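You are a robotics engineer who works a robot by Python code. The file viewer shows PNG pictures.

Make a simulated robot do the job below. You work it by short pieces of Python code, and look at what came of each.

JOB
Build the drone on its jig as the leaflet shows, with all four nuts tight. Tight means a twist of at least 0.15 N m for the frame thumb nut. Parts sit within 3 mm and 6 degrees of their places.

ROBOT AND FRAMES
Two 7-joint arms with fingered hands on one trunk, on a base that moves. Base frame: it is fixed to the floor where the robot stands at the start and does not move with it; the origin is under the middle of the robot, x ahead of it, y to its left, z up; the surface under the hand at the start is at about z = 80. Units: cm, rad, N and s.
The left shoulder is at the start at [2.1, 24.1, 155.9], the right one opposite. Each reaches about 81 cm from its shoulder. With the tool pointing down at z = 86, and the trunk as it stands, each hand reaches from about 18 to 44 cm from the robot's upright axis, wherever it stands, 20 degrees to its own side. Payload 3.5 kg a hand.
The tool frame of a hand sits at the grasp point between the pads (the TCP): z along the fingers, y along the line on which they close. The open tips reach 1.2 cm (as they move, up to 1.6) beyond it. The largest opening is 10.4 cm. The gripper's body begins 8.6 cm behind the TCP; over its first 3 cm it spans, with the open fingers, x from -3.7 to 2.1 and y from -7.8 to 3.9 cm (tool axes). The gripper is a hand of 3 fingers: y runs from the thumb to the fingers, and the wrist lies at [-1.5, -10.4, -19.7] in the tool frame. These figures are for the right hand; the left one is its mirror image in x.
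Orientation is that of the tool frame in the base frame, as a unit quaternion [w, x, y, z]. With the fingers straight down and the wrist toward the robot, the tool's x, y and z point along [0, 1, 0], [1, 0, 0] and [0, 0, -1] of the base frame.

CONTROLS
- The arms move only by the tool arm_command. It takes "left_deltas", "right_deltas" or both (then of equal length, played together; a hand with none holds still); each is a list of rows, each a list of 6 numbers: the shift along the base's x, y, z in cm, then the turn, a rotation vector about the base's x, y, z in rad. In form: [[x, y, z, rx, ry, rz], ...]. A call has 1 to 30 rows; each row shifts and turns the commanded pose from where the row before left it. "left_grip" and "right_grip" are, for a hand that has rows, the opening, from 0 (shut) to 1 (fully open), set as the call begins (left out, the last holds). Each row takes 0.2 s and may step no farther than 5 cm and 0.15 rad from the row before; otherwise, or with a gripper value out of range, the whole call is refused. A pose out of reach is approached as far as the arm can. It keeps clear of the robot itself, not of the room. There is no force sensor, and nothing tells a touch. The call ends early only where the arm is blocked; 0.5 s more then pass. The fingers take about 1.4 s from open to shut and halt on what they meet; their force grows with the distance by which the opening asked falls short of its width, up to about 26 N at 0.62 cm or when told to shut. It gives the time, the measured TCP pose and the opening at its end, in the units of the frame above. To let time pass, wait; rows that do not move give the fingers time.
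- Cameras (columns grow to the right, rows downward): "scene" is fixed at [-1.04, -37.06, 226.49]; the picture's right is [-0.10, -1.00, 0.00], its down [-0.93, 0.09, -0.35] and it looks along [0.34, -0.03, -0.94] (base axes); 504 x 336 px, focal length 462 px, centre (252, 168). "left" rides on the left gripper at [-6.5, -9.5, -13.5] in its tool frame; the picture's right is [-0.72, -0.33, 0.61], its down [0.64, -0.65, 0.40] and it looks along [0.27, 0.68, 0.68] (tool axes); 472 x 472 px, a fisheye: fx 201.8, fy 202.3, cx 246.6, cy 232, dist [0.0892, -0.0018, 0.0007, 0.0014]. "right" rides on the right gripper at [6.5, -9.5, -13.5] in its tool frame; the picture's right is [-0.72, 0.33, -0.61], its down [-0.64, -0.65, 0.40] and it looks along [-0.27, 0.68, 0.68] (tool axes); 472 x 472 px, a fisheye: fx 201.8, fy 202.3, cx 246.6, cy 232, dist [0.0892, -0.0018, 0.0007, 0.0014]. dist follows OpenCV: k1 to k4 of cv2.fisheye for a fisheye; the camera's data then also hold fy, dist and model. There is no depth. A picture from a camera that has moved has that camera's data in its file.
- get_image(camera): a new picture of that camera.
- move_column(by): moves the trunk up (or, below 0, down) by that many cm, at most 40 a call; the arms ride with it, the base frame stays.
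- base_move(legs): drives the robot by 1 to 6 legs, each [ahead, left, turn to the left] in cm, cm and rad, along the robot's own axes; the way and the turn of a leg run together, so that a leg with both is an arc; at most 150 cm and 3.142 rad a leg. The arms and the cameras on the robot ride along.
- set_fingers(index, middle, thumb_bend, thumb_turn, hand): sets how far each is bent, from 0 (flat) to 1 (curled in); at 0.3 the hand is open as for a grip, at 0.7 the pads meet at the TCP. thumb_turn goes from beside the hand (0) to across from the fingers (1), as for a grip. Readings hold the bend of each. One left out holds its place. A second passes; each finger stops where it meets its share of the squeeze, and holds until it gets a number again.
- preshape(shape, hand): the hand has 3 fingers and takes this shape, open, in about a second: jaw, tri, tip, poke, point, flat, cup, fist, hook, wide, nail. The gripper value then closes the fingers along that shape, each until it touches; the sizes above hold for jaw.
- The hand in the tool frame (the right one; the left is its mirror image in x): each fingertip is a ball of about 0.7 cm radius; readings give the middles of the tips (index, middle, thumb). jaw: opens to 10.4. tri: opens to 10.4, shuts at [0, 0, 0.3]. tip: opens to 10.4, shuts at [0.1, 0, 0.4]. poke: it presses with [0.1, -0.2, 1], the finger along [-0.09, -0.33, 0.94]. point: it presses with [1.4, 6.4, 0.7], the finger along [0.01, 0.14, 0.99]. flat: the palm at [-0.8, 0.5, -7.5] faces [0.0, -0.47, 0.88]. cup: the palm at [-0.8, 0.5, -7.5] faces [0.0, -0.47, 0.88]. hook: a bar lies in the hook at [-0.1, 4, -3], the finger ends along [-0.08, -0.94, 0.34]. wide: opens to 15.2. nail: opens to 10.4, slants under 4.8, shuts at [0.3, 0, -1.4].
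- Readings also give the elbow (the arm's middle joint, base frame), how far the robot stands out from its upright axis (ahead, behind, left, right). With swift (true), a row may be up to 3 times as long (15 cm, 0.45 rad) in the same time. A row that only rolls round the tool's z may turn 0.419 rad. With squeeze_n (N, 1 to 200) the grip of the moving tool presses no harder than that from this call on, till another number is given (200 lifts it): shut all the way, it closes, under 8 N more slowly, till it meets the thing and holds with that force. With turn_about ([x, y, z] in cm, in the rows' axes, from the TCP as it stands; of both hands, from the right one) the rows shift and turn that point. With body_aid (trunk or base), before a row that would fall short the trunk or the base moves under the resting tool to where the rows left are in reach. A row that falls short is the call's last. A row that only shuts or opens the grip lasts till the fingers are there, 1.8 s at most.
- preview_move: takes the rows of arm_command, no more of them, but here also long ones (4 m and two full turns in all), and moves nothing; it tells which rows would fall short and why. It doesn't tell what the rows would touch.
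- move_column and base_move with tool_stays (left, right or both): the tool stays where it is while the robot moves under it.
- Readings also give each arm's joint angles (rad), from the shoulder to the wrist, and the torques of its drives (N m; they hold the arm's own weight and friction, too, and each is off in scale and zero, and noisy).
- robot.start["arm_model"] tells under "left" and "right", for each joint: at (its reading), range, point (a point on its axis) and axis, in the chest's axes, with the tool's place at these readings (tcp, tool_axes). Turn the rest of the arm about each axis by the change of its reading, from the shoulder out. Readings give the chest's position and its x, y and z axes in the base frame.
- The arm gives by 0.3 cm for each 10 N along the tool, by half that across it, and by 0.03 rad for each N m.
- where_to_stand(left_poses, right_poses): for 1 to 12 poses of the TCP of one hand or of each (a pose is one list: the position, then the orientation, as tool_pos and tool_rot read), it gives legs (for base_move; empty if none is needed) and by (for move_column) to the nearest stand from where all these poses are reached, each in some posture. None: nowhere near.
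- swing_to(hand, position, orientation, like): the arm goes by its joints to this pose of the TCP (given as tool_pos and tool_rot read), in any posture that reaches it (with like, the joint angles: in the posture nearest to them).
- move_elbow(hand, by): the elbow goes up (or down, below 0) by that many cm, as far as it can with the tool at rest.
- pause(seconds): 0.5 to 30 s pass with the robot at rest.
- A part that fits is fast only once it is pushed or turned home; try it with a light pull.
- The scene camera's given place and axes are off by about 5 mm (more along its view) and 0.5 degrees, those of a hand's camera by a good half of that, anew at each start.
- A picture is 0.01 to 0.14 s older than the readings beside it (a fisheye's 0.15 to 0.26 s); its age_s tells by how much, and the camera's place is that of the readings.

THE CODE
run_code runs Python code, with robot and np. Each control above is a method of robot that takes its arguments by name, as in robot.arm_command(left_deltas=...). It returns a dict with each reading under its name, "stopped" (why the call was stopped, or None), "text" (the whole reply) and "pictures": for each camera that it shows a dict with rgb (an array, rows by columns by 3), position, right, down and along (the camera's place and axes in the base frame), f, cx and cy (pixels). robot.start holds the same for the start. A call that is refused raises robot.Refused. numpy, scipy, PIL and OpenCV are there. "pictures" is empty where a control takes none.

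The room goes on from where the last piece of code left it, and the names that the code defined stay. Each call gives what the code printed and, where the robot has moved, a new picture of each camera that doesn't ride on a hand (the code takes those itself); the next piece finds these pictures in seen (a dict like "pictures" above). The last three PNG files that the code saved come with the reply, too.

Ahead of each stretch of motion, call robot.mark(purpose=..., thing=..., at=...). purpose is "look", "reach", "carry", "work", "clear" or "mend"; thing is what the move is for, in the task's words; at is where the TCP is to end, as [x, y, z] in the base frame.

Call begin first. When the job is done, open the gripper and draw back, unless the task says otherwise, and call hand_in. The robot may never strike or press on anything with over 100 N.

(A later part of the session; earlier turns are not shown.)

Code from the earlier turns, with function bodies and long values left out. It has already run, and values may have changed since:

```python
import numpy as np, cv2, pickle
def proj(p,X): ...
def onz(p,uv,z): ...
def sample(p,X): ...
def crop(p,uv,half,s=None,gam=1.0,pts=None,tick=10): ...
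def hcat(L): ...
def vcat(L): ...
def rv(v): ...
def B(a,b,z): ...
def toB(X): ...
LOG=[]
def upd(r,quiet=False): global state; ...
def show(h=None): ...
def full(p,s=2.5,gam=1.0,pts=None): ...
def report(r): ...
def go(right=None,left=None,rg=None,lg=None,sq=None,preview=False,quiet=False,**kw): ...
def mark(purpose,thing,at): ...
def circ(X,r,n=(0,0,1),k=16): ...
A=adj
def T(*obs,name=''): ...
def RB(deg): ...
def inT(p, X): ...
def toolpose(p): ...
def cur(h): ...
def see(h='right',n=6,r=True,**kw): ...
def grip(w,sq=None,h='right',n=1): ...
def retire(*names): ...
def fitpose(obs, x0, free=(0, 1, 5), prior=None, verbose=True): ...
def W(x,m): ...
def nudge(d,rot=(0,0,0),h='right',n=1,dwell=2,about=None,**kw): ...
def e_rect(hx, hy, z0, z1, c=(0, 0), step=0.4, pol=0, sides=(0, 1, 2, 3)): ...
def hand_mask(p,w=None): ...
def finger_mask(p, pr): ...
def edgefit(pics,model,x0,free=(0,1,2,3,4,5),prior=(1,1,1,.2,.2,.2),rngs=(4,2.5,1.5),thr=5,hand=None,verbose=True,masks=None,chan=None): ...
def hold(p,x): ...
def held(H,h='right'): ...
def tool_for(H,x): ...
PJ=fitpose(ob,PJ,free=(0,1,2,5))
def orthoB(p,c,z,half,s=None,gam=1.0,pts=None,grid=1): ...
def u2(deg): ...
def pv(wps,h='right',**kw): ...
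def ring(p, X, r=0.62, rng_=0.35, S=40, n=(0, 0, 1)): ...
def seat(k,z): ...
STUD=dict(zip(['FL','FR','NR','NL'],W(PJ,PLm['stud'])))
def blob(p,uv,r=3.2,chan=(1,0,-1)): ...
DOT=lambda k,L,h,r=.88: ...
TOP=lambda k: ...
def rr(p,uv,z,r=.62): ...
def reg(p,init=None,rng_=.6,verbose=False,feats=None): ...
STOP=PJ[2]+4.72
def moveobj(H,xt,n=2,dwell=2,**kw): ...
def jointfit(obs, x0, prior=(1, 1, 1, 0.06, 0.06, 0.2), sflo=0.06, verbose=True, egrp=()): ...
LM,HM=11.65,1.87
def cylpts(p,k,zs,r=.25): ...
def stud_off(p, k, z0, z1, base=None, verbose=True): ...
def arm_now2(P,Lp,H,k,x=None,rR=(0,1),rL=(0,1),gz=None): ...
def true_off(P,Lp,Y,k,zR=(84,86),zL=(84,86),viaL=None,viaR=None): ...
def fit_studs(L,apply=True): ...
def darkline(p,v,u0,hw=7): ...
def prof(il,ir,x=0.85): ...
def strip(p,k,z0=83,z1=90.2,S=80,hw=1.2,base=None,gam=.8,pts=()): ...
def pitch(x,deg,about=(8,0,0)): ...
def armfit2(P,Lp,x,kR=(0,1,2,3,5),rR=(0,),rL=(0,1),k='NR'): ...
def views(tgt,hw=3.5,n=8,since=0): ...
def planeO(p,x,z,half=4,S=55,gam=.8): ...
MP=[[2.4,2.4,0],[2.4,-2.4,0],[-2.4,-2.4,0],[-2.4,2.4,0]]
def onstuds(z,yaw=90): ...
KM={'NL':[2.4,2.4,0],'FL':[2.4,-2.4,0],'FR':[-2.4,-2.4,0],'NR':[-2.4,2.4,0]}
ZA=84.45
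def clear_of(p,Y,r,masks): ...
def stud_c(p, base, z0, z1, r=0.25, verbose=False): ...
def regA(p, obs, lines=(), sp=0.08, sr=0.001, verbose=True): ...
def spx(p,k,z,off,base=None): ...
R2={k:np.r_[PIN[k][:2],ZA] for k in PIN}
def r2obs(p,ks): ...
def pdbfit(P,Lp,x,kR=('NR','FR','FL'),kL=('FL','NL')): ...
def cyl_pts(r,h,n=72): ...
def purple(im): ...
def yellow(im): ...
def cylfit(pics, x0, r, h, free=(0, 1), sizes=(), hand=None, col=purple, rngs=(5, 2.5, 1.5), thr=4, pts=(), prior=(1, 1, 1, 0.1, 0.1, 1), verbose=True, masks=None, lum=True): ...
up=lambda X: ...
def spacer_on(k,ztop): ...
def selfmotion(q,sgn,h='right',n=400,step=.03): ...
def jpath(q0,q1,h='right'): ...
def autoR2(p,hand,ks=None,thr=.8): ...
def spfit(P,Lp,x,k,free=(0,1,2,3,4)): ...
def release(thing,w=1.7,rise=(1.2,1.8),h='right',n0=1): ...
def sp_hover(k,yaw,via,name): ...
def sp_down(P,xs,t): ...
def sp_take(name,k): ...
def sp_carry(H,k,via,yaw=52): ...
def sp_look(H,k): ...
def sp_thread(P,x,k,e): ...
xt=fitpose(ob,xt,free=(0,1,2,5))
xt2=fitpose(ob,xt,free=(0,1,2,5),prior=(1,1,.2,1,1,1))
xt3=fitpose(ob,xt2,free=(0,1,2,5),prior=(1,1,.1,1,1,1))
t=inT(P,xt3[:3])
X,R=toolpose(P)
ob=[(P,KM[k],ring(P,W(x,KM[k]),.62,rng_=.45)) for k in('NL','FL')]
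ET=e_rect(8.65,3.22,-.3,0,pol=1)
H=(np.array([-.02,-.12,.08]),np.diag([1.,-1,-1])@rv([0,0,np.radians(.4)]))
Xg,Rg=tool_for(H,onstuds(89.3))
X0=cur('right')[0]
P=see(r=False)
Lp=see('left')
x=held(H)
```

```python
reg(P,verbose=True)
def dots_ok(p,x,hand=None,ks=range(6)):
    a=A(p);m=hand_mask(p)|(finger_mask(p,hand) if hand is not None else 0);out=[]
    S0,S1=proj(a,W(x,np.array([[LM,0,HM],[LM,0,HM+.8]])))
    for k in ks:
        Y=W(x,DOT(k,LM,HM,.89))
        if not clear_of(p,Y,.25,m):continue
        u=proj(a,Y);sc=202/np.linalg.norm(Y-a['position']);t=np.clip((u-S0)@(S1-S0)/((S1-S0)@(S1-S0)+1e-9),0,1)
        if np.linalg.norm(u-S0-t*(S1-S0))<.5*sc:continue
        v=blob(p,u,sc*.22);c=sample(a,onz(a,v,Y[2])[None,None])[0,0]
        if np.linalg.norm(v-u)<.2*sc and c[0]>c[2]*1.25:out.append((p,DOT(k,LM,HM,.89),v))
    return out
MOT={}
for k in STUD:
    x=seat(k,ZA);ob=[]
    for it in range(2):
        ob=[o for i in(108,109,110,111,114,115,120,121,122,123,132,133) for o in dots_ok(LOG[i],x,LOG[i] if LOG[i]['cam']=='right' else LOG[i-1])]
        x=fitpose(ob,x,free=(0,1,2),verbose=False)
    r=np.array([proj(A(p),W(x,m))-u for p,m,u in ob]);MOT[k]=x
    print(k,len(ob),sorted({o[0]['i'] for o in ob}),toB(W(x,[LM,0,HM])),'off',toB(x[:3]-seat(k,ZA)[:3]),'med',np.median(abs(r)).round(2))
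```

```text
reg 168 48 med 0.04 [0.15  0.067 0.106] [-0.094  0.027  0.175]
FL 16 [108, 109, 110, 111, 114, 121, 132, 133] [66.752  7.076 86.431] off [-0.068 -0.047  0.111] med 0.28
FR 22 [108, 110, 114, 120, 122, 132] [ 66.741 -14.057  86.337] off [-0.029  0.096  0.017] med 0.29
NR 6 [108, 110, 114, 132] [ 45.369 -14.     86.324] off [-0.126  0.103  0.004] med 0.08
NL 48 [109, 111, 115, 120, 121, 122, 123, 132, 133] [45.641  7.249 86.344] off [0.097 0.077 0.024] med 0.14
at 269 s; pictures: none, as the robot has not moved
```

```python
def regF(p,hand,ks=None,mk=None,sp=.08,sr=.0012,lines=(),verbose=True):
    o=autoR2(p,hand,ks)
    for k in (STUD if mk is None else mk):o+=[(W(MOT[k],m),u) for _,m,u in dots_ok(p,MOT[k],hand)]
    regA(p,o,lines,sp=sp,sr=sr,verbose=False)
    e=np.array([proj(A(p),Y)-u for Y,u in o]) if o else np.zeros((1,2))
    if verbose:print('regF',p['i'],len(o),toB(p['dn'][:3]).round(2),np.degrees(p['dn'][3:]).round(2),'med %.2f'%np.median(abs(e)))
print(Lp['dn'])
regF(P,P,('NL','NR'));regF(Lp,P,('NL','NR'),('NL','FL'))
ob=[(P,KM[k],ring(P,W(x,KM[k]),.62)) for k in('NL','FL')]+[(Lp,KM[k],rr(Lp,uv,89.3)) for k,uv in(('NL',(368,100)),('FL',(325,96)),('FR',(350.5,67)))]
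x=fitpose(ob,x,free=range(6),prior=(1,1,1,.2,.2,.2))
x2=edgefit([P,Lp],e_rect(8.6,3.22,-.3,0,sides=(1,3)),x,hand=P,prior=(.2,.2,.2,.05,.05,.05),rngs=(2,1.5))
x3=jointfit(ob,x,sflo=.02,egrp=edgefit.last)
for k in KM:print(k,toB(W(x,KM[k])-TOP(k)).round(2),toB(W(x3,KM[k])-TOP(k)).round(2))
print(inT(P,x3[:3]))
hcat([strip(P,k,84,90.2) for k in('NL','FL')]+[strip(Lp,k,84,90.2) for k in('NL','NR','FL','FR')]).save('b.png')
```

```text
[-0.003  0.112 -0.034  0.001 -0.001  0.001]
r NL 0.92 r NR 0.86 regF 168 14 [0.08 0.15 0.08] [ 0.05  0.   -0.05] med 0.13
l NL 0.93 l NR 0.89 regF 169 9 [-0.02  0.07 -0.1 ] [ 0.    0.01 -0.04] med 0.12
B [52.552 -0.07  90.594] tilt [ 43.517 -33.666] yaw 148.42 res [  0.1   0.    0.4  -1.1  43.   24.   41.1   0.2 -15.3  -0.4]
B [52.557 -0.067 90.555] tilt [ 42.27 -31.24] yaw 148.83 n [5, 11] med 0.31
B [52.6   -0.118 90.623] x-axis up -4.8 y-axis up -45.9 dir 148.7 float [ 0.03 -0.07  0.02] res [  0.6   0.9   0.   -1.5  43.3  22.3  40.4  -0.2 -16.2  -0.1]
NL [-3.82  1.12  0.15] [-3.81  1.02  0.22]
FL [-7.35  3.61  4.06] [-7.29  3.58  4.06]
FR [-3.39  5.72  4.48] [-3.3   5.73  4.47]
NR [0.14 3.23 0.57] [0.18 3.16 0.62]
[ 3.24  -3.726 -1.057]
at 269 s; pictures: b.png
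```

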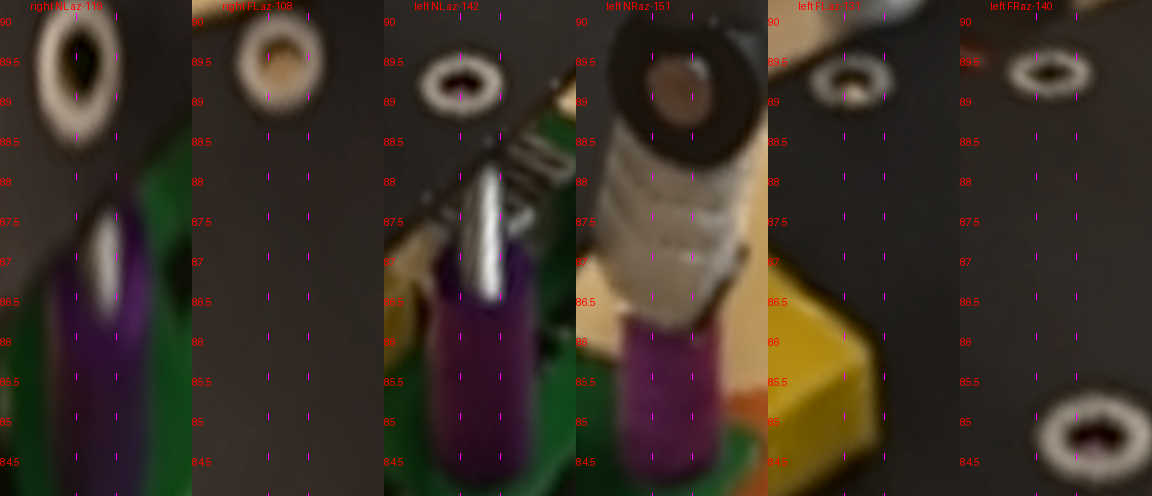

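```python
regF(P,P,('NL','NR'))
ETS=e_rect(8.6,3.22,-.3,0,sides=(1,3))
def tpfit(P,Lp,x,uvL=None):
    ob=[(P,KM[k],ring(P,W(x,KM[k]),.62)) for k in('NL','FL')]+[(Lp,KM[k],ring(Lp,W(x,KM[k]),.62) if uvL is None else rr(Lp,uvL[k],x[2])) for k in('NL','FL','FR')]
    x=fitpose(ob,x,free=range(6),prior=(1,1,1,.2,.2,.2))
    x2=edgefit([P,Lp],ETS,x,hand=P,prior=(.2,.2,.2,.05,.05,.05),rngs=(2,1.5))
    x3=jointfit(ob,x,sflo=.02,egrp=edgefit.last)
    for k in KM:print(k,toB(W(x,KM[k])-TOP(k)).round(2),toB(W(x3,KM[k])-TOP(k)).round(2))
    print('in tool',inT(P,x3[:3]));return x3
x=tpfit(P,Lp,held(H),{'NL':(368,100),'FL':(325,96),'FR':(350.5,67)})
```

```text
r NL 0.94 r NR 0.84 regF 168 14 [0.08 0.15 0.08] [ 0.05  0.   -0.05] med 0.12
B [56.256 -3.354 89.253] tilt [-1.164 -0.057] yaw 88.54 res [-0.   0.1 -0.1  0.4 -0.2  0.  -0.2 -0.2 -0.1  0. ]
B [56.204 -3.356 89.254] tilt [-1.26 -1.08] yaw 88.64 n [32, 45] med 0.14
B [56.161 -3.287 89.294] x-axis up -1.3 y-axis up -0.7 dir 88.7 float [ 0.    0.02 -0.08] res [-0.6  0.4 -0.1  0.1  0.5  0.5 -0.1 -0.2  0.  -0.2]
NL [0.16 0.19 0.92] [0.05 0.25 0.93]
FL [0.15 0.08 0.93] [0.05 0.15 0.99]
FR [0.04 0.08 1.02] [-0.05  0.15  1.09]
NR [0.04 0.19 1.02] [-0.05  0.25  1.04]
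in tool [ 0.029 -0.074  0.141]
at 269 s; pictures: none, as the robot has not moved
```

```python
x=np.r_[B(56.22,-3.33,89.27),x[3:]];x[3:5]=B(np.radians(-1.2),np.radians(-.3),0)[:2];x[5]=np.radians(88.6)
H=hold(P,x);tg=onstuds(88.85);tg[:3]+=B(0,-.03,0)
moveobj(H,tg,n=2)
P=see(r=False);Lp=see('left');regF(P,P,('NL','NR'));regF(Lp,P,('NL','NR'),('NL','FL'));show('right')
x=tpfit(P,Lp,held(H))
hcat([strip(P,k,84,90.2) for k in('NL','FL')]+[strip(Lp,k,84,90.2) for k in('NL','NR','FL','FR')]).save('b.png')
```

```text
r NL 0.91 r NR 0.87 regF 170 13 [ 0.03  0.01 -0.03] [ 0.04 -0.02 -0.31] med 0.11
l NL 0.91 l NR 0.94 regF 171 9 [-0.03  0.1  -0.1 ] [ 0.    0.01 -0.03] med 0.13
right B [56.219 -3.613 89.16 ] rot/down [1.3 0.5 0.6] w 6.26 elbow [ 45.9 -33.3 104.5] q [0.524, 0.321, -1.042, 1.881, -0.082, -1.773, 1.471]
t 270.0 chest [ 16.7 -13.6 130.3] [8.36, -19.46, 0.132]
B [56.23  -3.65  88.828] tilt [-0.395  0.325] yaw 89.45 res [-0.   0.2 -0.2  0.4 -0.4  0.  -0.2 -0.2 -0.1  0. ]
B [56.22  -3.651 88.777] tilt [-0.22 -1.63] yaw 89.5 n [32, 41] med 0.13
B [56.166 -3.611 88.836] x-axis up -0.2 y-axis up -0.9 dir 89.5 float [-0.01  0.01 -0.04] res [-0.6  0.6 -0.1  0.1  0.2  0.7 -0.1 -0.5  0.  -0.2]
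NL [ 0.09 -0.14  0.54] [ 0.02 -0.11  0.51]
FL [ 0.09 -0.18  0.52] [ 0.02 -0.14  0.58]
FR [ 0.05 -0.18  0.55] [-0.01 -0.13  0.6 ]
NR [ 0.06 -0.14  0.58] [-0.01 -0.11  0.53]
in tool [ 0.015 -0.061  0.173]
at 270 s; pictures: scene, b.png
```

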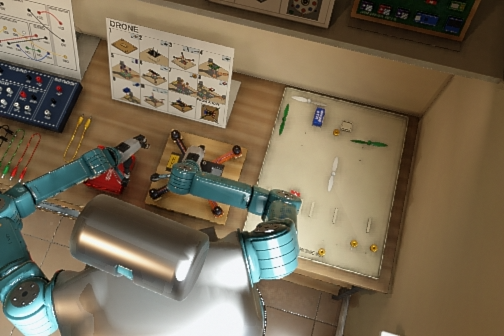

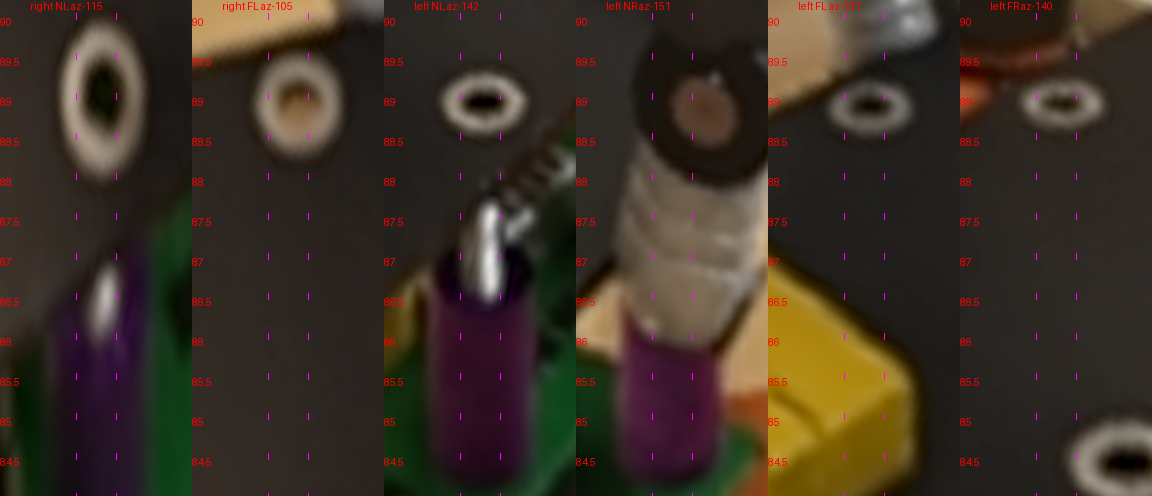

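```python
H=hold(P,x)
r=upd(robot.arm_command(right_deltas=[[*B(-.035,.06,-.1),0,0,np.radians(.3)],[0,0,-.12,0,0,0],[0,0,-.2,0,0,0],[0,0,-.25,0,0,0],[0,0,-.25,0,0,0],[0.]*6,[0.]*6]));report(r)
P=see(r=False);Lp=see('left');x=held(H);show('right');print(x[2])
hcat([crop(A(P),(215,265),60,gam=.6,s=6,pts=[W(x,m) for m in MP]),crop(A(Lp),proj(A(Lp),x[:3]+[0,0,-.5]),55,gam=.6,s=6.5,pts=[W(x,m) for m in MP])]).save('a.png')
```

```text
right B [56.247 -3.688 88.21 ] rot/down [1.2 0.5 1. ] w 6.23 elbow [ 45.9 -33.6 104.4] q [0.517, 0.321, -1.047, 1.857, -0.089, -1.742, 1.473]
t 271.5 chest [ 16.7 -13.6 130.3] [8.36, -19.46, 0.132]
88.0155979503308
at 272 s; pictures: scene, a.png
```

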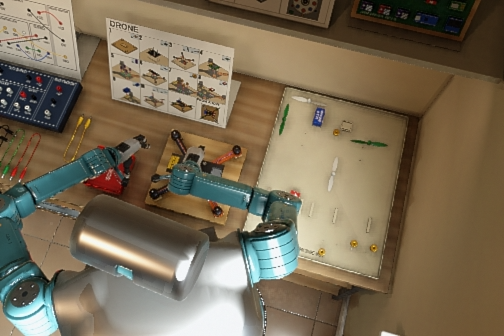

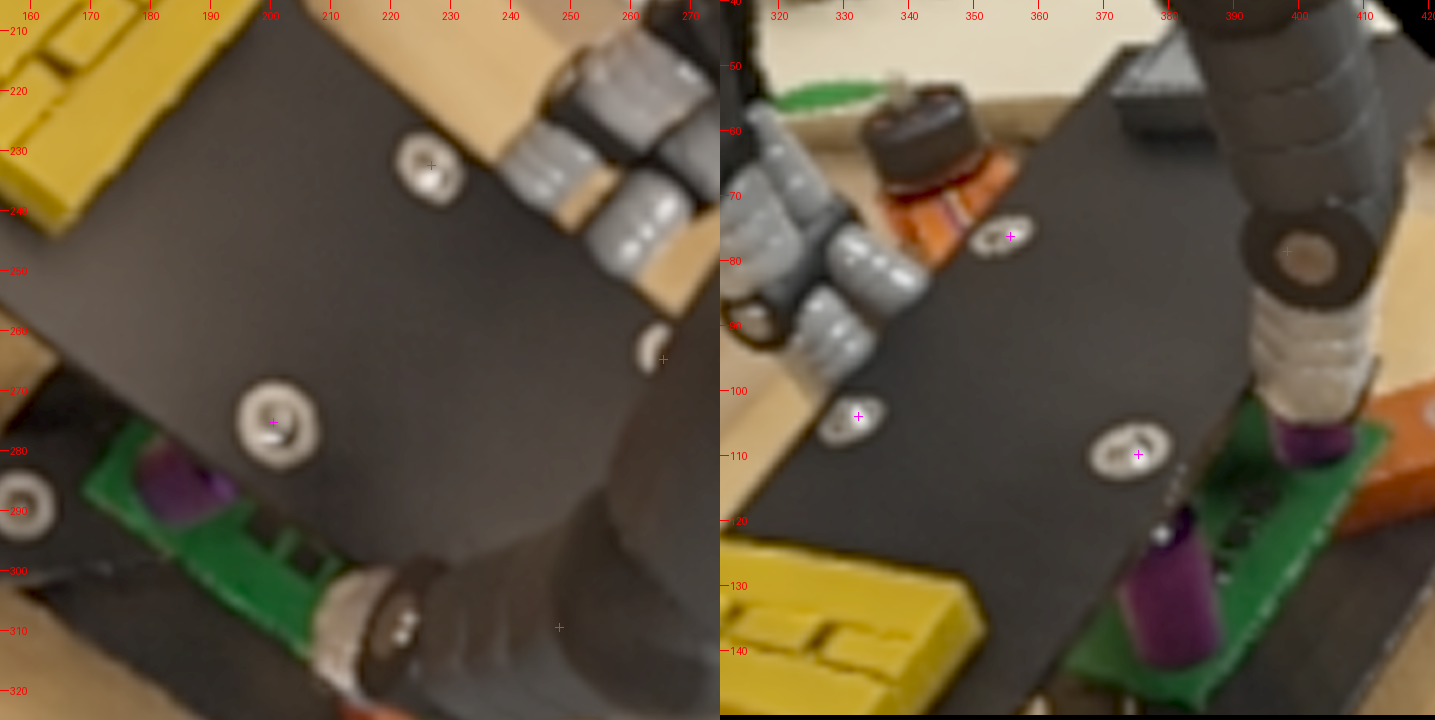

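```python
nudge([0,0,-.98],n=3)
P=see(r=False);Lp=see('left');x=held(H);show('right');print(x[2])
hcat([crop(A(P),(215,265),60,gam=.6,s=6),crop(A(Lp),proj(A(Lp),x[:3]+[0,0,-.5]),55,gam=.6,s=6.5)]).save('a.png')
NU={'N1':(83.3,-44.5),'N2':(42,-48.5),'N3':(47.5,-57.6),'N4':(47.7,-63.7)}
rows=[]
for k,c in NU.items():
    print(k);I=views(B(*c,81.2),hw=1.2,n=40 if 0 else 7)
    rows.append(hcat([crop(A(LOG[i]),proj(A(LOG[i]),B(*c,81.2)),24,s=4.4,gam=.8) for i in I[:7]]))
vcat(rows).save('b.png')
```

```text
right B [56.349 -3.702 87.26 ] rot/down [1.3 0.3 1. ] w 6.23 elbow [ 45.6 -33.7 104. ] q [0.504, 0.319, -1.052, 1.831, -0.099, -1.712, 1.482]
t 272.6 chest [ 16.7 -13.6 130.3] [8.36, -19.46, 0.132]
87.05823257425355
N1
(np.float64(13.4), 92, 'r', [82.0, -44.0, 94.0])
(np.float64(14.6), 91, 'r', [82.0, -44.0, 96.0])
(np.float64(14.6), 93, 'r', [82.0, -44.0, 96.0])
(np.float64(21.4), 90, 'r', [78.0, -45.0, 102.0])
(np.float64(21.5), 131, 'r', [68.0, -45.0, 97.0])
(np.float64(22.2), 128, 'r', [68.0, -44.0, 98.0])
(np.float64(25.3), 37, 'r', [85.0, -23.0, 95.0])
N2
(np.float64(18.1), 156, 'r', [32.0, -55.0, 95.0])
(np.float64(19.4), 157, 'r', [32.0, -55.0, 97.0])
(np.float64(20.2), 154, 'r', [32.0, -55.0, 97.0])
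(np.float64(48.1), 2, 'r', [37.0, -28.0, 124.0])
N3
(np.float64(22.1), 157, 'r', [32.0, -55.0, 97.0])
(np.float64(22.9), 154, 'r', [32.0, -55.0, 97.0])
(np.float64(26.9), 76, 'r', [54.0, -35.0, 94.0])
(np.float64(27.2), 73, 'r', [54.0, -35.0, 95.0])
(np.float64(27.3), 75, 'r', [54.0, -35.0, 95.0])
(np.float64(27.3), 77, 'r', [54.0, -35.0, 95.0])
(np.float64(28.5), 74, 'r', [54.0, -35.0, 97.0])
N4
(np.float64(19.8), 166, 'r', [45.0, -50.0, 95.0])
(np.float64(20.6), 167, 'r', [45.0, -50.0, 96.0])
(np.float64(21.2), 164, 'r', [45.0, -50.0, 97.0])
(np.float64(32.1), 76, 'r', [54.0, -35.0, 94.0])
(np.float64(32.4), 73, 'r', [54.0, -35.0, 95.0])
(np.float64(32.4), 75, 'r', [54.0, -35.0, 95.0])
(np.float64(32.5), 77, 'r', [54.0, -35.0, 95.0])
at 273 s; pictures: scene, a.png, b.png
```

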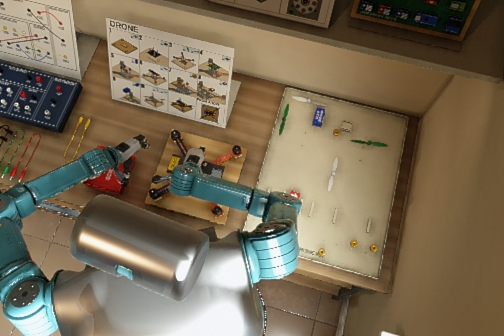

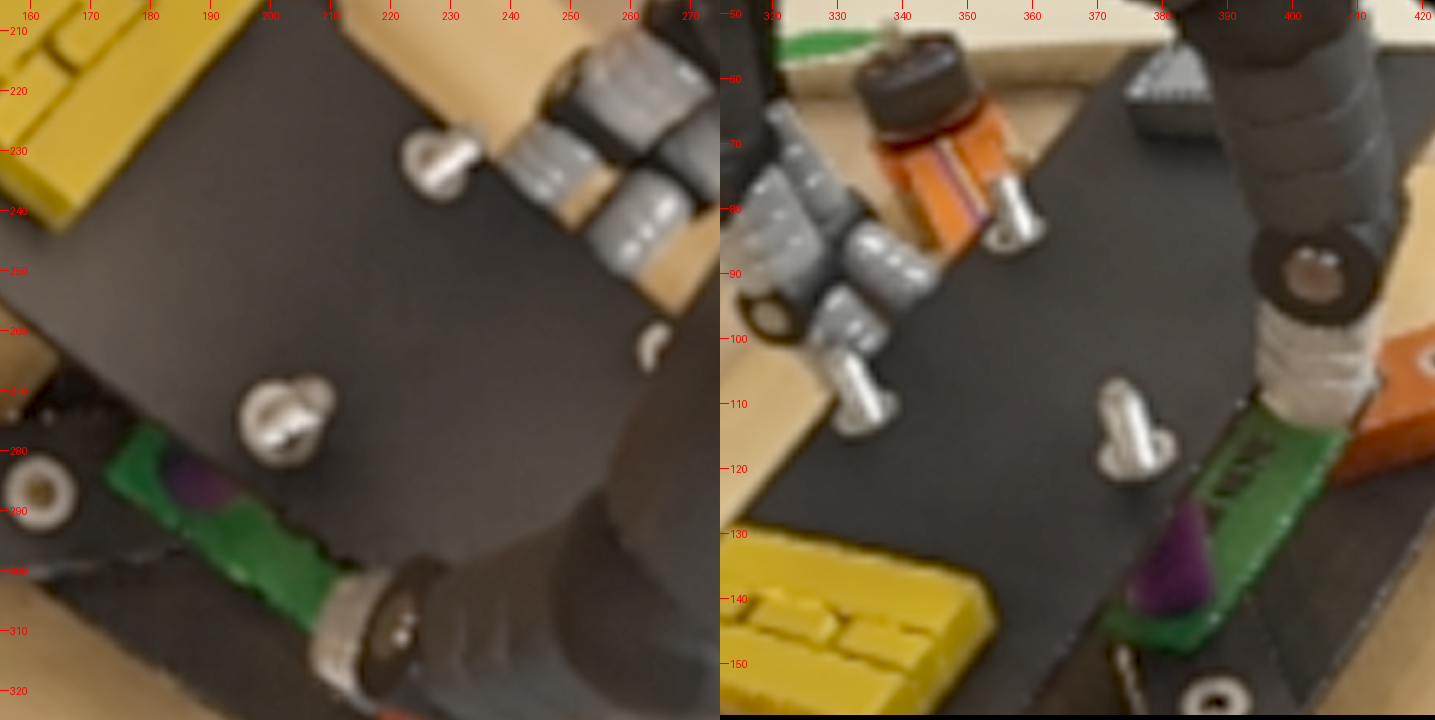

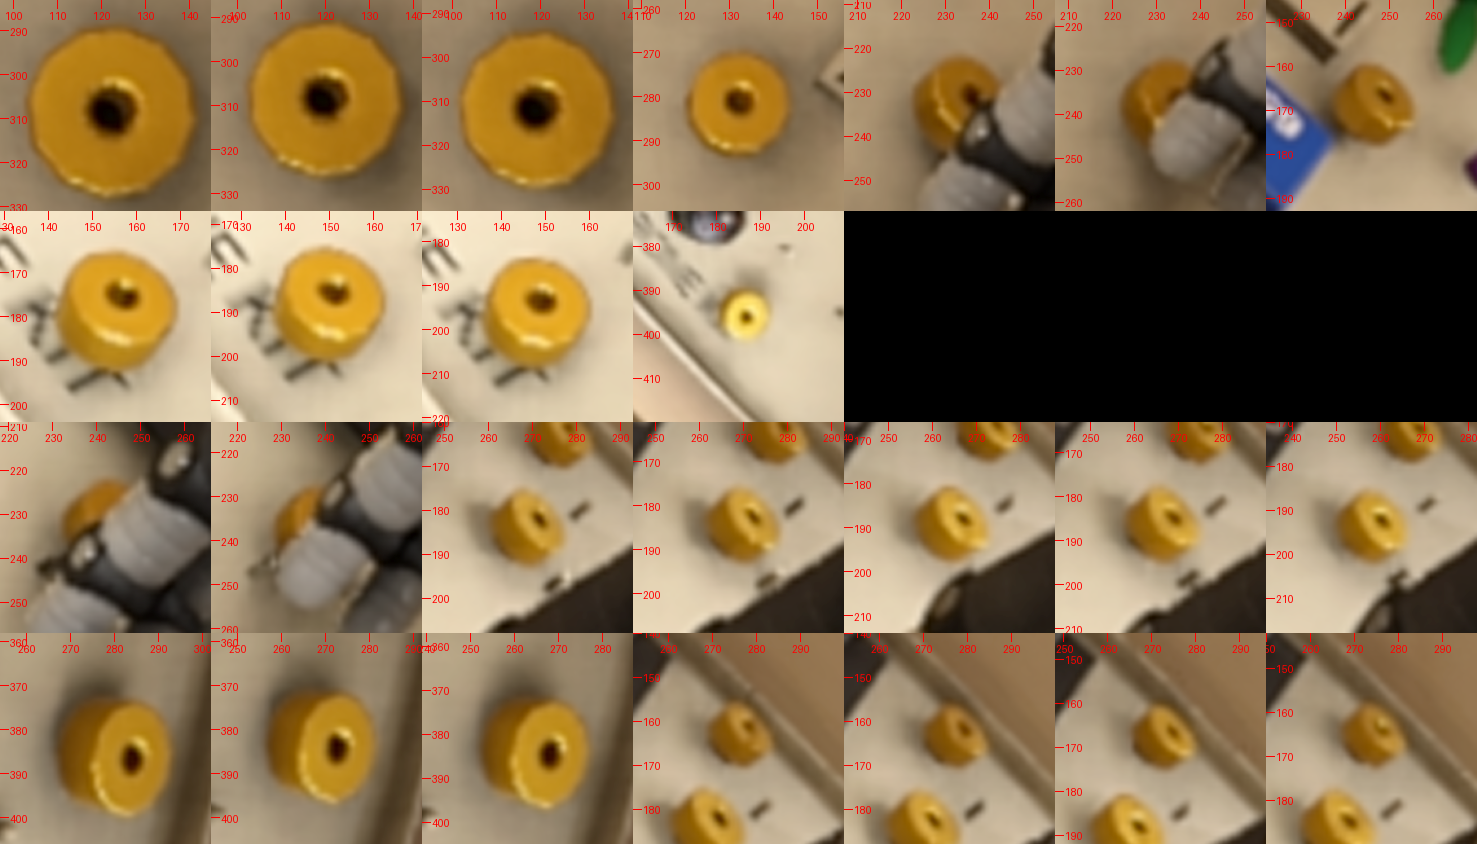

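```python
NX={}
for k,ids,c in(('N1',(92,90,37,52 if 0 else 38),(83.3,-44.5)),('N2',(156,154,2),(41.9,-48.4)),('N3',(76,52,2,166),(47.5,-57.6)),('N4',(166,164,76,52,2),(47.7,-63.8))):
    NX[k]=cylfit([LOG[i] for i in ids],up(B(*c,81.75)),1.12,1.3,free=(0,1,2),sizes=(0,1),col=yellow,rngs=(5,3,1.5),lum=False)
p=LOG[168]
crop(A(p),(250,115),75,s=6,gam=1.1).save('a.png')
orthoB(LOG[92],toB(NX['N1'][:3])[:2],NX['N1'][2],1.5,s=150,grid=.25).save('b.png')
```

```text
B [ 83.273 -44.584  81.674] lean [0. 0.] r 1.100 h 0.58 n [100, 62, 38, 38] med 0.32
B [ 41.851 -48.723  82.244] lean [0. 0.] r 1.010 h 0.84 n [69, 60, 17] med 0.15
B [ 47.36  -57.973  81.541] lean [0. 0.] r 1.067 h 1.01 n [44, 18, 24, 82] med 0.38
B [ 47.513 -63.892  81.946] lean [0. 0.] r 1.005 h 1.09 n [67, 64, 33, 39, 21] med 0.34
at 273 s; pictures: a.png, b.png
```

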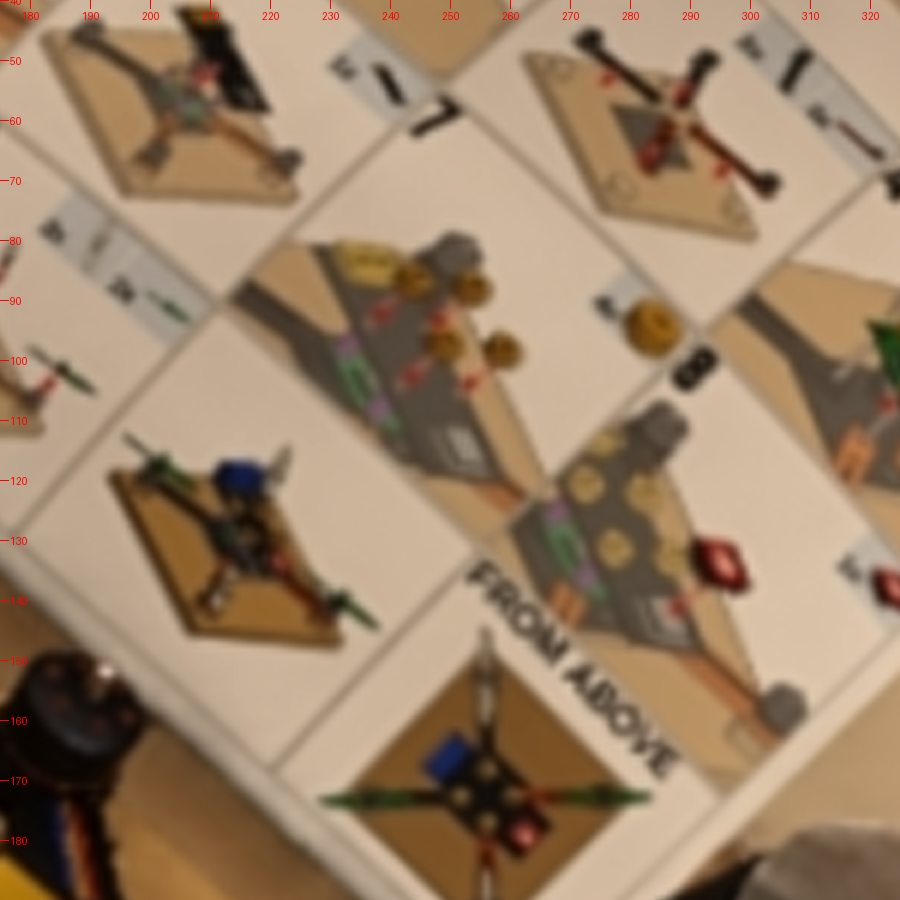

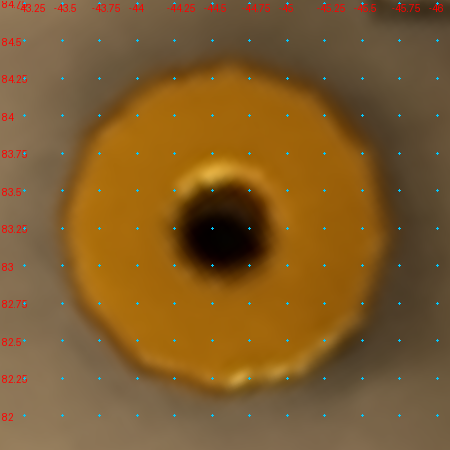

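```python
X=T((LOG[92],(122.6,308.3)),(LOG[37],(249.3,167)),name='N1');NX['N1']=up(X)
X=T((LOG[166],(283.8,386.8)),(LOG[76],(276.7,161.3)),name='N4');NX['N4']=up(X)
X=T((LOG[156],(157,175.5)),(LOG[2],(186.5,396.3)),name='N2');NX['N2']=up(X)
X=T((LOG[76],(271,182)),(LOG[166],(226,364)),name='N3');NX['N3']=up(X)
ims=[]
for k,i in(('N4',166),('N2',156),('N1',37),('N3',76)):
    x_=NX[k];a=A(LOG[i]);ims.append(crop(a,proj(a,x_[:3]-[0,0,.6]),20,s=9.5,gam=.8,pts=list(W(x_,cyl_pts(1.08,1.2,12)))))
hcat(ims).save('a.png')
```

```text
N1 [ 83.224 -44.587  81.722] [[-0.2, 0.2], [-0.1, -0.1]]
N4 [ 47.584 -64.856  81.03 ] [[0.5, -0.3], [0.0, 0.3]]
N2 [ 42.101 -48.526  81.848] [[-0.8, 0.1], [0.3, -0.0]]
N3 [ 47.37  -58.02   81.435] [[0.1, 0.4], [0.6, -0.4]]
at 273 s; pictures: a.png
```

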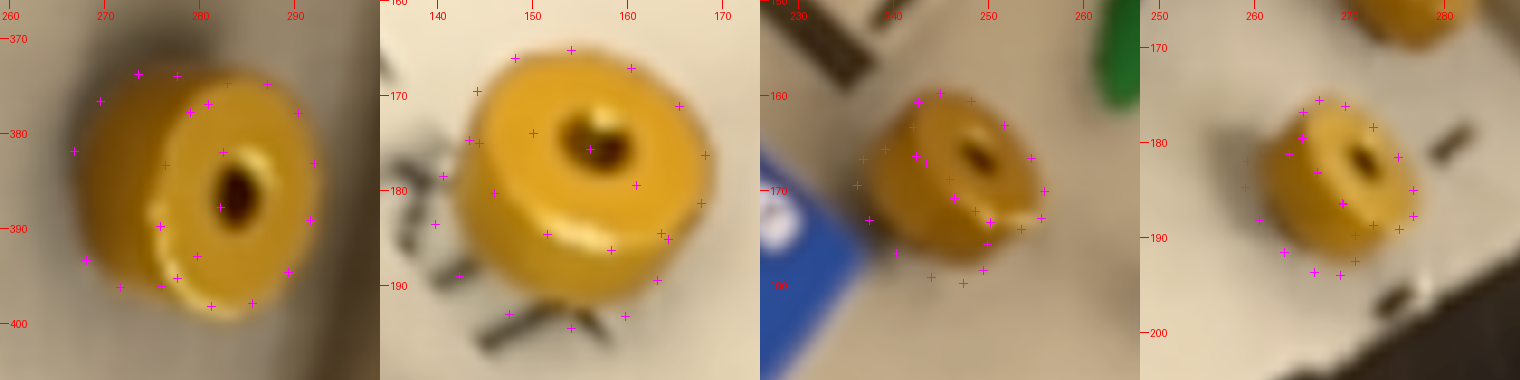

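```python
NR_,NH=1.08,1.05
NX={'N1':up(B(83.22,-44.59,81.6)),'N2':up(B(42.0,-48.5,81.5)),'N3':up(B(47.38,-57.95,81.5)),'N4':up(B(47.6,-64.25,81.5))}
for k in STUD:
    S=np.r_[STUD[k][:2],89.2];print(k)
    pv([(S+[0,0,2],RB(0))]+[(S,RB(y)) for y in(60,120,170,180,190,200,210,220,150,90,30,10,-10,-30)])
```

```text
FL
every row is in reach
FR
every row is in reach
NR
every row is in reach
NL
every row is in reach
at 273 s; pictures: scene
```

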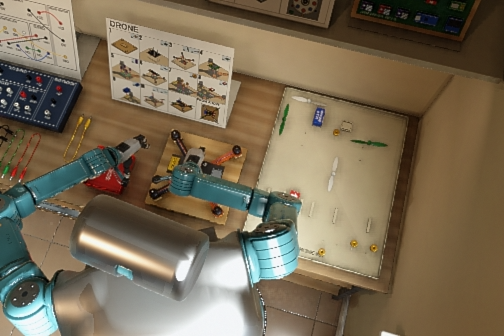

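```python
X0=cur('right')[0]
for n,k,y in(('N2','NL',15),('N2','NL',40),('N3','NR',10),('N4','FR',-5),('N1','FL',20)):
    G=NX[n][:3];mid=B(60,-33,91) if n!='N1' else B(68,-25,92);S=np.r_[STUD[k][:2],89.5];print(n,y)
    pv([(X0+[0,0,5],RB(5)),(mid,RB(y+5)),(G+B(2,0,6),RB(y)),(G,RB(y)),(G+B(2,0,8),RB(y)),(mid+[0,0,2],RB(y+30)),(B(57,-12,94),RB(130)),(S+[0,0,2.5],RB(210)),(S,RB(210)),(S,RB(110)),(S,RB(5))])
```

```text
N2 15
every row is in reach
N2 40
every row is in reach
N3 10
every row is in reach
N4 -5
every row is in reach
N1 20
every row is in reach
at 273 s; pictures: scene
```

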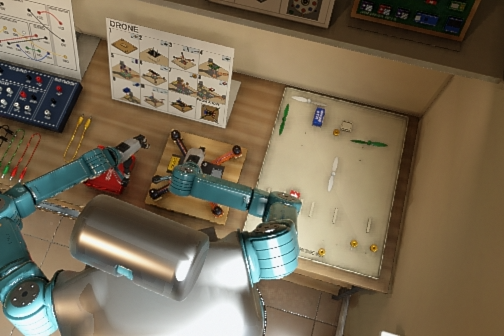

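```python
NT=np.array([0,.11,.05])
def nutfit(P,x,pz=.08,rngs=(7,3,1.5),masks=None):
    xs=cylfit([P],x,NR_,NH,hand=P if masks is None else None,masks=masks,free=(0,1,2),prior=(1,1,pz,1,1,1),rngs=rngs,col=yellow,lum=True);return xs
def nut_hover(k,yaw,via,name):
    Rg=RB(yaw);G=NX[k][:3]-Rg@NT;mark('reach',name,G)
    go(right=via+[(G+[0,0,6.],Rg),(G+[0,0,2.1],Rg)],v=4.5,w=.14,blend=2.5,rg=3.3/10.4)
    P=see();xs=nutfit(P,NX[k]);t=inT(P,xs[:3]);print('in tool',t,P['tips'][:,1]);return P,xs,t
X0,R0_=release('top plate',w=7.6,n0=2,rise=(1.2,2.0))
G=NX['N2'][:3]
P,xs,t=nut_hover('N2',48,[(X0+[0,0,5],RB(5)),(B(60,-33,91),RB(35)),(G+B(4,1,7.5),RB(48))],'first thumb nut')
Lp=see('left')
hcat([crop(A(P),(232,270),50,gam=.8,s=7,pts=list(cylfit.last[0][1])+[xs[:3]]),crop(A(Lp),proj(A(Lp),PJ[:3]+[0,0,3]),60,gam=.7,s=6)]).save('a.png')
```

```text
right B [ 41.862 -48.724  83.5  ] rot/down [-0.  -0.3 47.8] w 3.5 elbow [ 43.7 -60.6 129.7] q [0.073, 1.655, -1.782, 2.004, -1.525, -0.798, 2.571]
t 278.6 chest [ 16.5 -13.7 130.1] [8.36, -19.46, 0.132]
B [ 42.498 -48.442  81.518] lean [0. 0.] r 1.080 h 1.05 n [45] med 0.15
in tool [-0.37   0.585  1.896] [ 2.41  2.28 -2.48]
at 279 s; pictures: scene, a.png
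```

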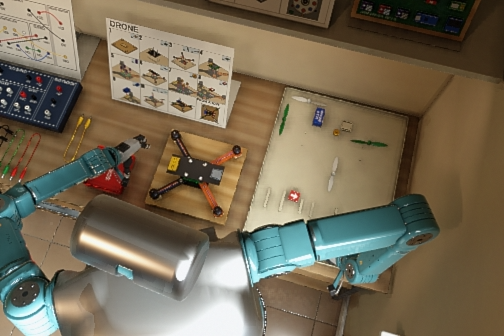

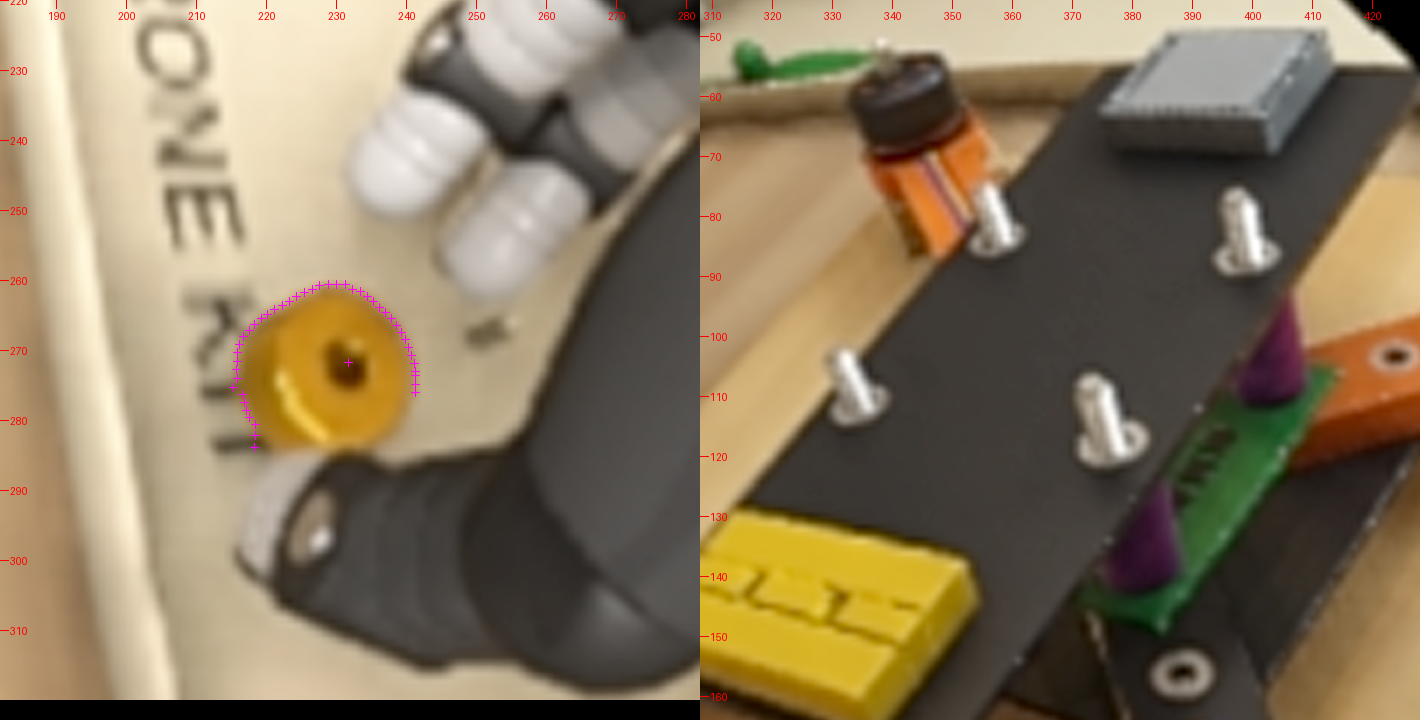

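```python
print('peg',toB(onz(A(P),(250.5,268.5),80.42)))
def nut_down(P,xs,t,extra=0.):
    X,R=toolpose(P);d=R@(t-NT);r=upd(robot.arm_command(right_deltas=[[*(d*[.8,.8,.3]),0,0,0],[*(d*[.2,.2,.45]),0,0,0],[0,0,d[2]*.25-extra,0,0,0],[0.]*6,[0.]*6]));report(r)
    P=see();xs=nutfit(P,xs,.05,(4,2,1.5));t=inT(P,xs[:3]);print('in tool',t,P['tips'][:,1]);show('right');return P,xs,t
P,xs,t=nut_down(P,xs,t)
crop(A(P),(235,268),50,gam=.8,s=7,pts=list(cylfit.last[0][1])+[xs[:3]]).save('a.png')
```

```text
peg [ 45.91  -48.096  80.42 ]
B [ 42.476 -48.399  81.565] lean [0. 0.] r 1.080 h 1.05 n [41] med 0.14
in tool [ 0.086  0.031 -0.029] [ 2.41  2.28 -2.48]
right B [ 42.514 -48.527  81.5  ] rot/down [-0.  -0.3 47.8] w 3.5 elbow [ 43.9 -60.8 128. ] q [0.082, 1.6, -1.766, 1.939, -1.515, -0.778, 2.585]
t 279.7 chest [ 16.5 -13.7 130.1] [8.36, -19.46, 0.132]
at 280 s; pictures: scene, a.png
```

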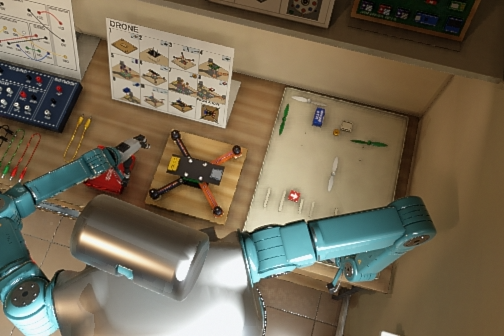

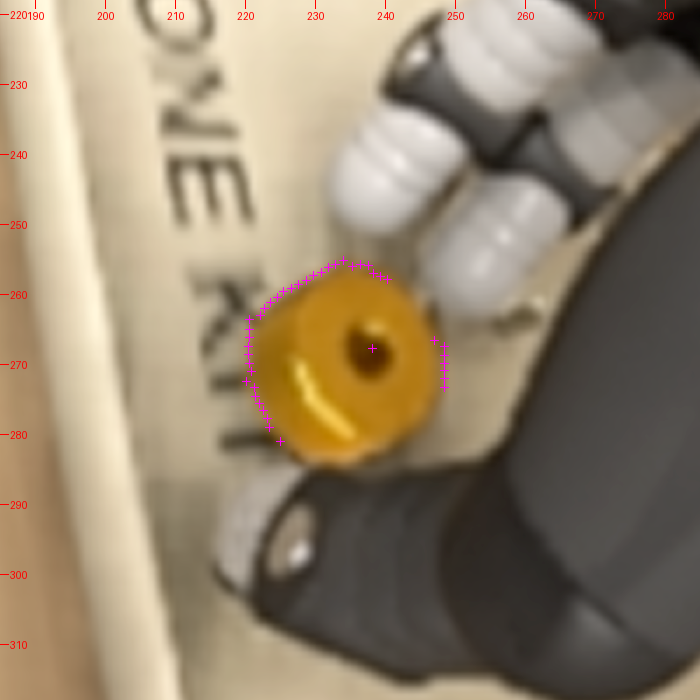

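```python
THN=cv2.fillPoly(np.zeros((472,472),np.uint8),[np.array([(218,285),(224,277),(236,273),(247,274),(260,273),(260,305),(218,305)])],1)
def nut_take(name,k,sq=6):
    grip(0,sq,n=4);mark('carry',name+' onto its stud',TOP(k)+[0,0,1.1])
    nudge([0,0,1.6],n=2)
    P=see(r=False);X,R=toolpose(P)
    x=nutfit(P,up(X+R@[0,0,.05]),.1,(4,2,1.2),masks=[THN]);H=hold(P,x);print(H[0]);return P,H
P,H=nut_take('first thumb nut','NL')
crop(A(P),(235,268),40,gam=.8,s=9,pts=list(cylfit.last[0][1])+[held(H)[:3]]).save('a.png')
```

```text
width 1.59 [[0.89, 1.36, 0.41], [-0.83, 1.25, 0.27], [-0.03, -1.84, 0.31]] [0.65, 0.67, 0.62, 1.0] t 281.5
B [ 42.6   -48.297  83.12 ] lean [0. 0.] r 1.080 h 1.05 n [46] med 0.13
[0.067 0.179 0.032]
at 283 s; pictures: scene, a.png
```

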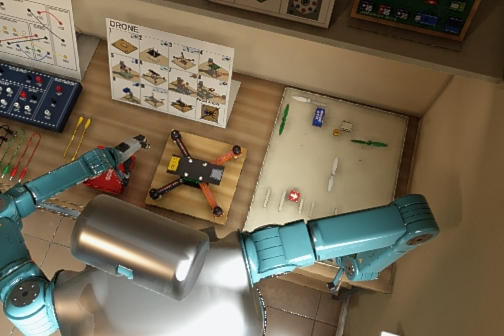

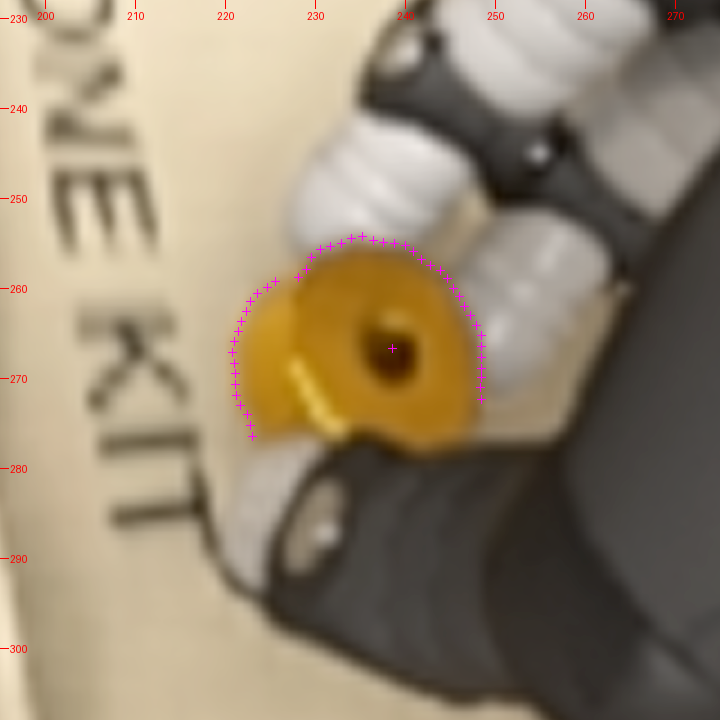

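```python
def ballmask(Lp,P,x,grow=.72):
    a=A(Lp);X,R=toolpose(P);mL=np.zeros((472,472),np.uint8)
    for t in P['tips']:
        Y=X+R@t;d=Y-a['position']
        if np.linalg.norm(d)<np.linalg.norm(x[:3]-a['position'])+.3:
            for s in np.linspace(0,2.5,8):
                Z=Y+R@[0,np.sign(t[1])*(s*.65+.1),-s*.75];cv2.fillPoly(mL,[proj(a,np.array(circ(Z,grow,d/np.linalg.norm(d),12))).round().astype(np.int32)],1)
    return mL
ZT=87.12
def nut_look(x,k,free=(0,1,2,3,4),sizes=(),save='a.png'):
    P=see(r=False);Lp=see('left');regF(P,P);regF(Lp,P,('NL','NR'),('NL','FL'))
    x=held(x) if isinstance(x,tuple) else x
    x=cylfit([P,Lp],x,NR_,NH,free=free,sizes=sizes,prior=(.3,.3,.3,.07,.07,1),masks=[THN,ballmask(Lp,P,x)],rngs=(4,2,1.2),col=yellow)
    print('top',toB(x[:3]-TOP(k)).round(2),'bottom',toB(W(x,[0,0,-NH])-TOP(k)).round(2),'in tool',inT(P,x[:3]))
    G=cylfit.last
    hcat([strip(P,k,85,91),strip(Lp,k,85,91),crop(A(P),(230,270),30,gam=.7,s=9,pts=list(G[0][1])),crop(A(Lp),proj(A(Lp),x[:3]-[0,0,1.]),30,gam=.7,s=9,pts=list(G[-1][1]))]).save(save)
    return P,Lp,x
def nut_carry(H,k,via,yaw=210):
    Rg=RB(yaw);Xg=np.r_[STUD[k][:2],STOP+NH+.5]-Rg@H[0]
    go(right=via+[(Xg+B(.5,-2,3),RB(yaw-25)),(Xg+[0,0,1.2],Rg),(Xg,Rg)],v=4.5,w=.145,blend=2.5)
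    return nut_look(H,k)
X0=cur('right')[0]
wps=[(X0+B(3,1,6.5),RB(48)),(B(58,-33,93),RB(80)),(B(56,-12,94),RB(140))]
pv(wps+[(TOP('NL')+[0,0,3],RB(210)),(TOP('NL')+[0,0,1],RB(210))])
P,Lp,x=nut_carry(H,'NL',wps)
```

```text
right hand would fall short: row 3, 4, 5 (row 3: joint 2, 7 at its end (1 is at the shoulder); short by 18.2 cm and 0.908 rad; another posture of the arm reaches the last pose; with body_aid the robot looks for a place from which the rows are in reach)
!! right hand out of reach, approached as far as the arm can: row 8 (row 8: joint 2, 7 at its end (1 is at the shoulder); short by 1.8 cm and 0.087 rad)
right B [ 57.536 -30.764  93.09 ] rot/down [-0.1 -0.2 86.6] w 1.53 elbow [ 57.8 -38.8 140.9] q [-0.963, 2.557, -0.415, 2.093, -1.613, -0.721, 3.009]
t 285.1 chest [ 16.6 -13.7 130.3] [8.35, -19.47, 0.132]
r FL 0.98 regF 180 1 [0.04 0.01 0.04] [ 0.01 -0.01 -0.01] med 0.09
l NL 0.84 l NR 0.89 regF 181 8 [-0.08  0.05 -0.02] [ 0.01 -0.   -0.01] med 0.17
B [ 57.574 -30.284  92.795] lean [-6.9 -1.1] r 1.080 h 1.05 n [45] med 0.21
top [  3.81 -29.2    4.51] bottom [  3.94 -29.18   3.47] in tool [-0.031  0.357  0.338]
at 285 s; pictures: scene, a.png
```

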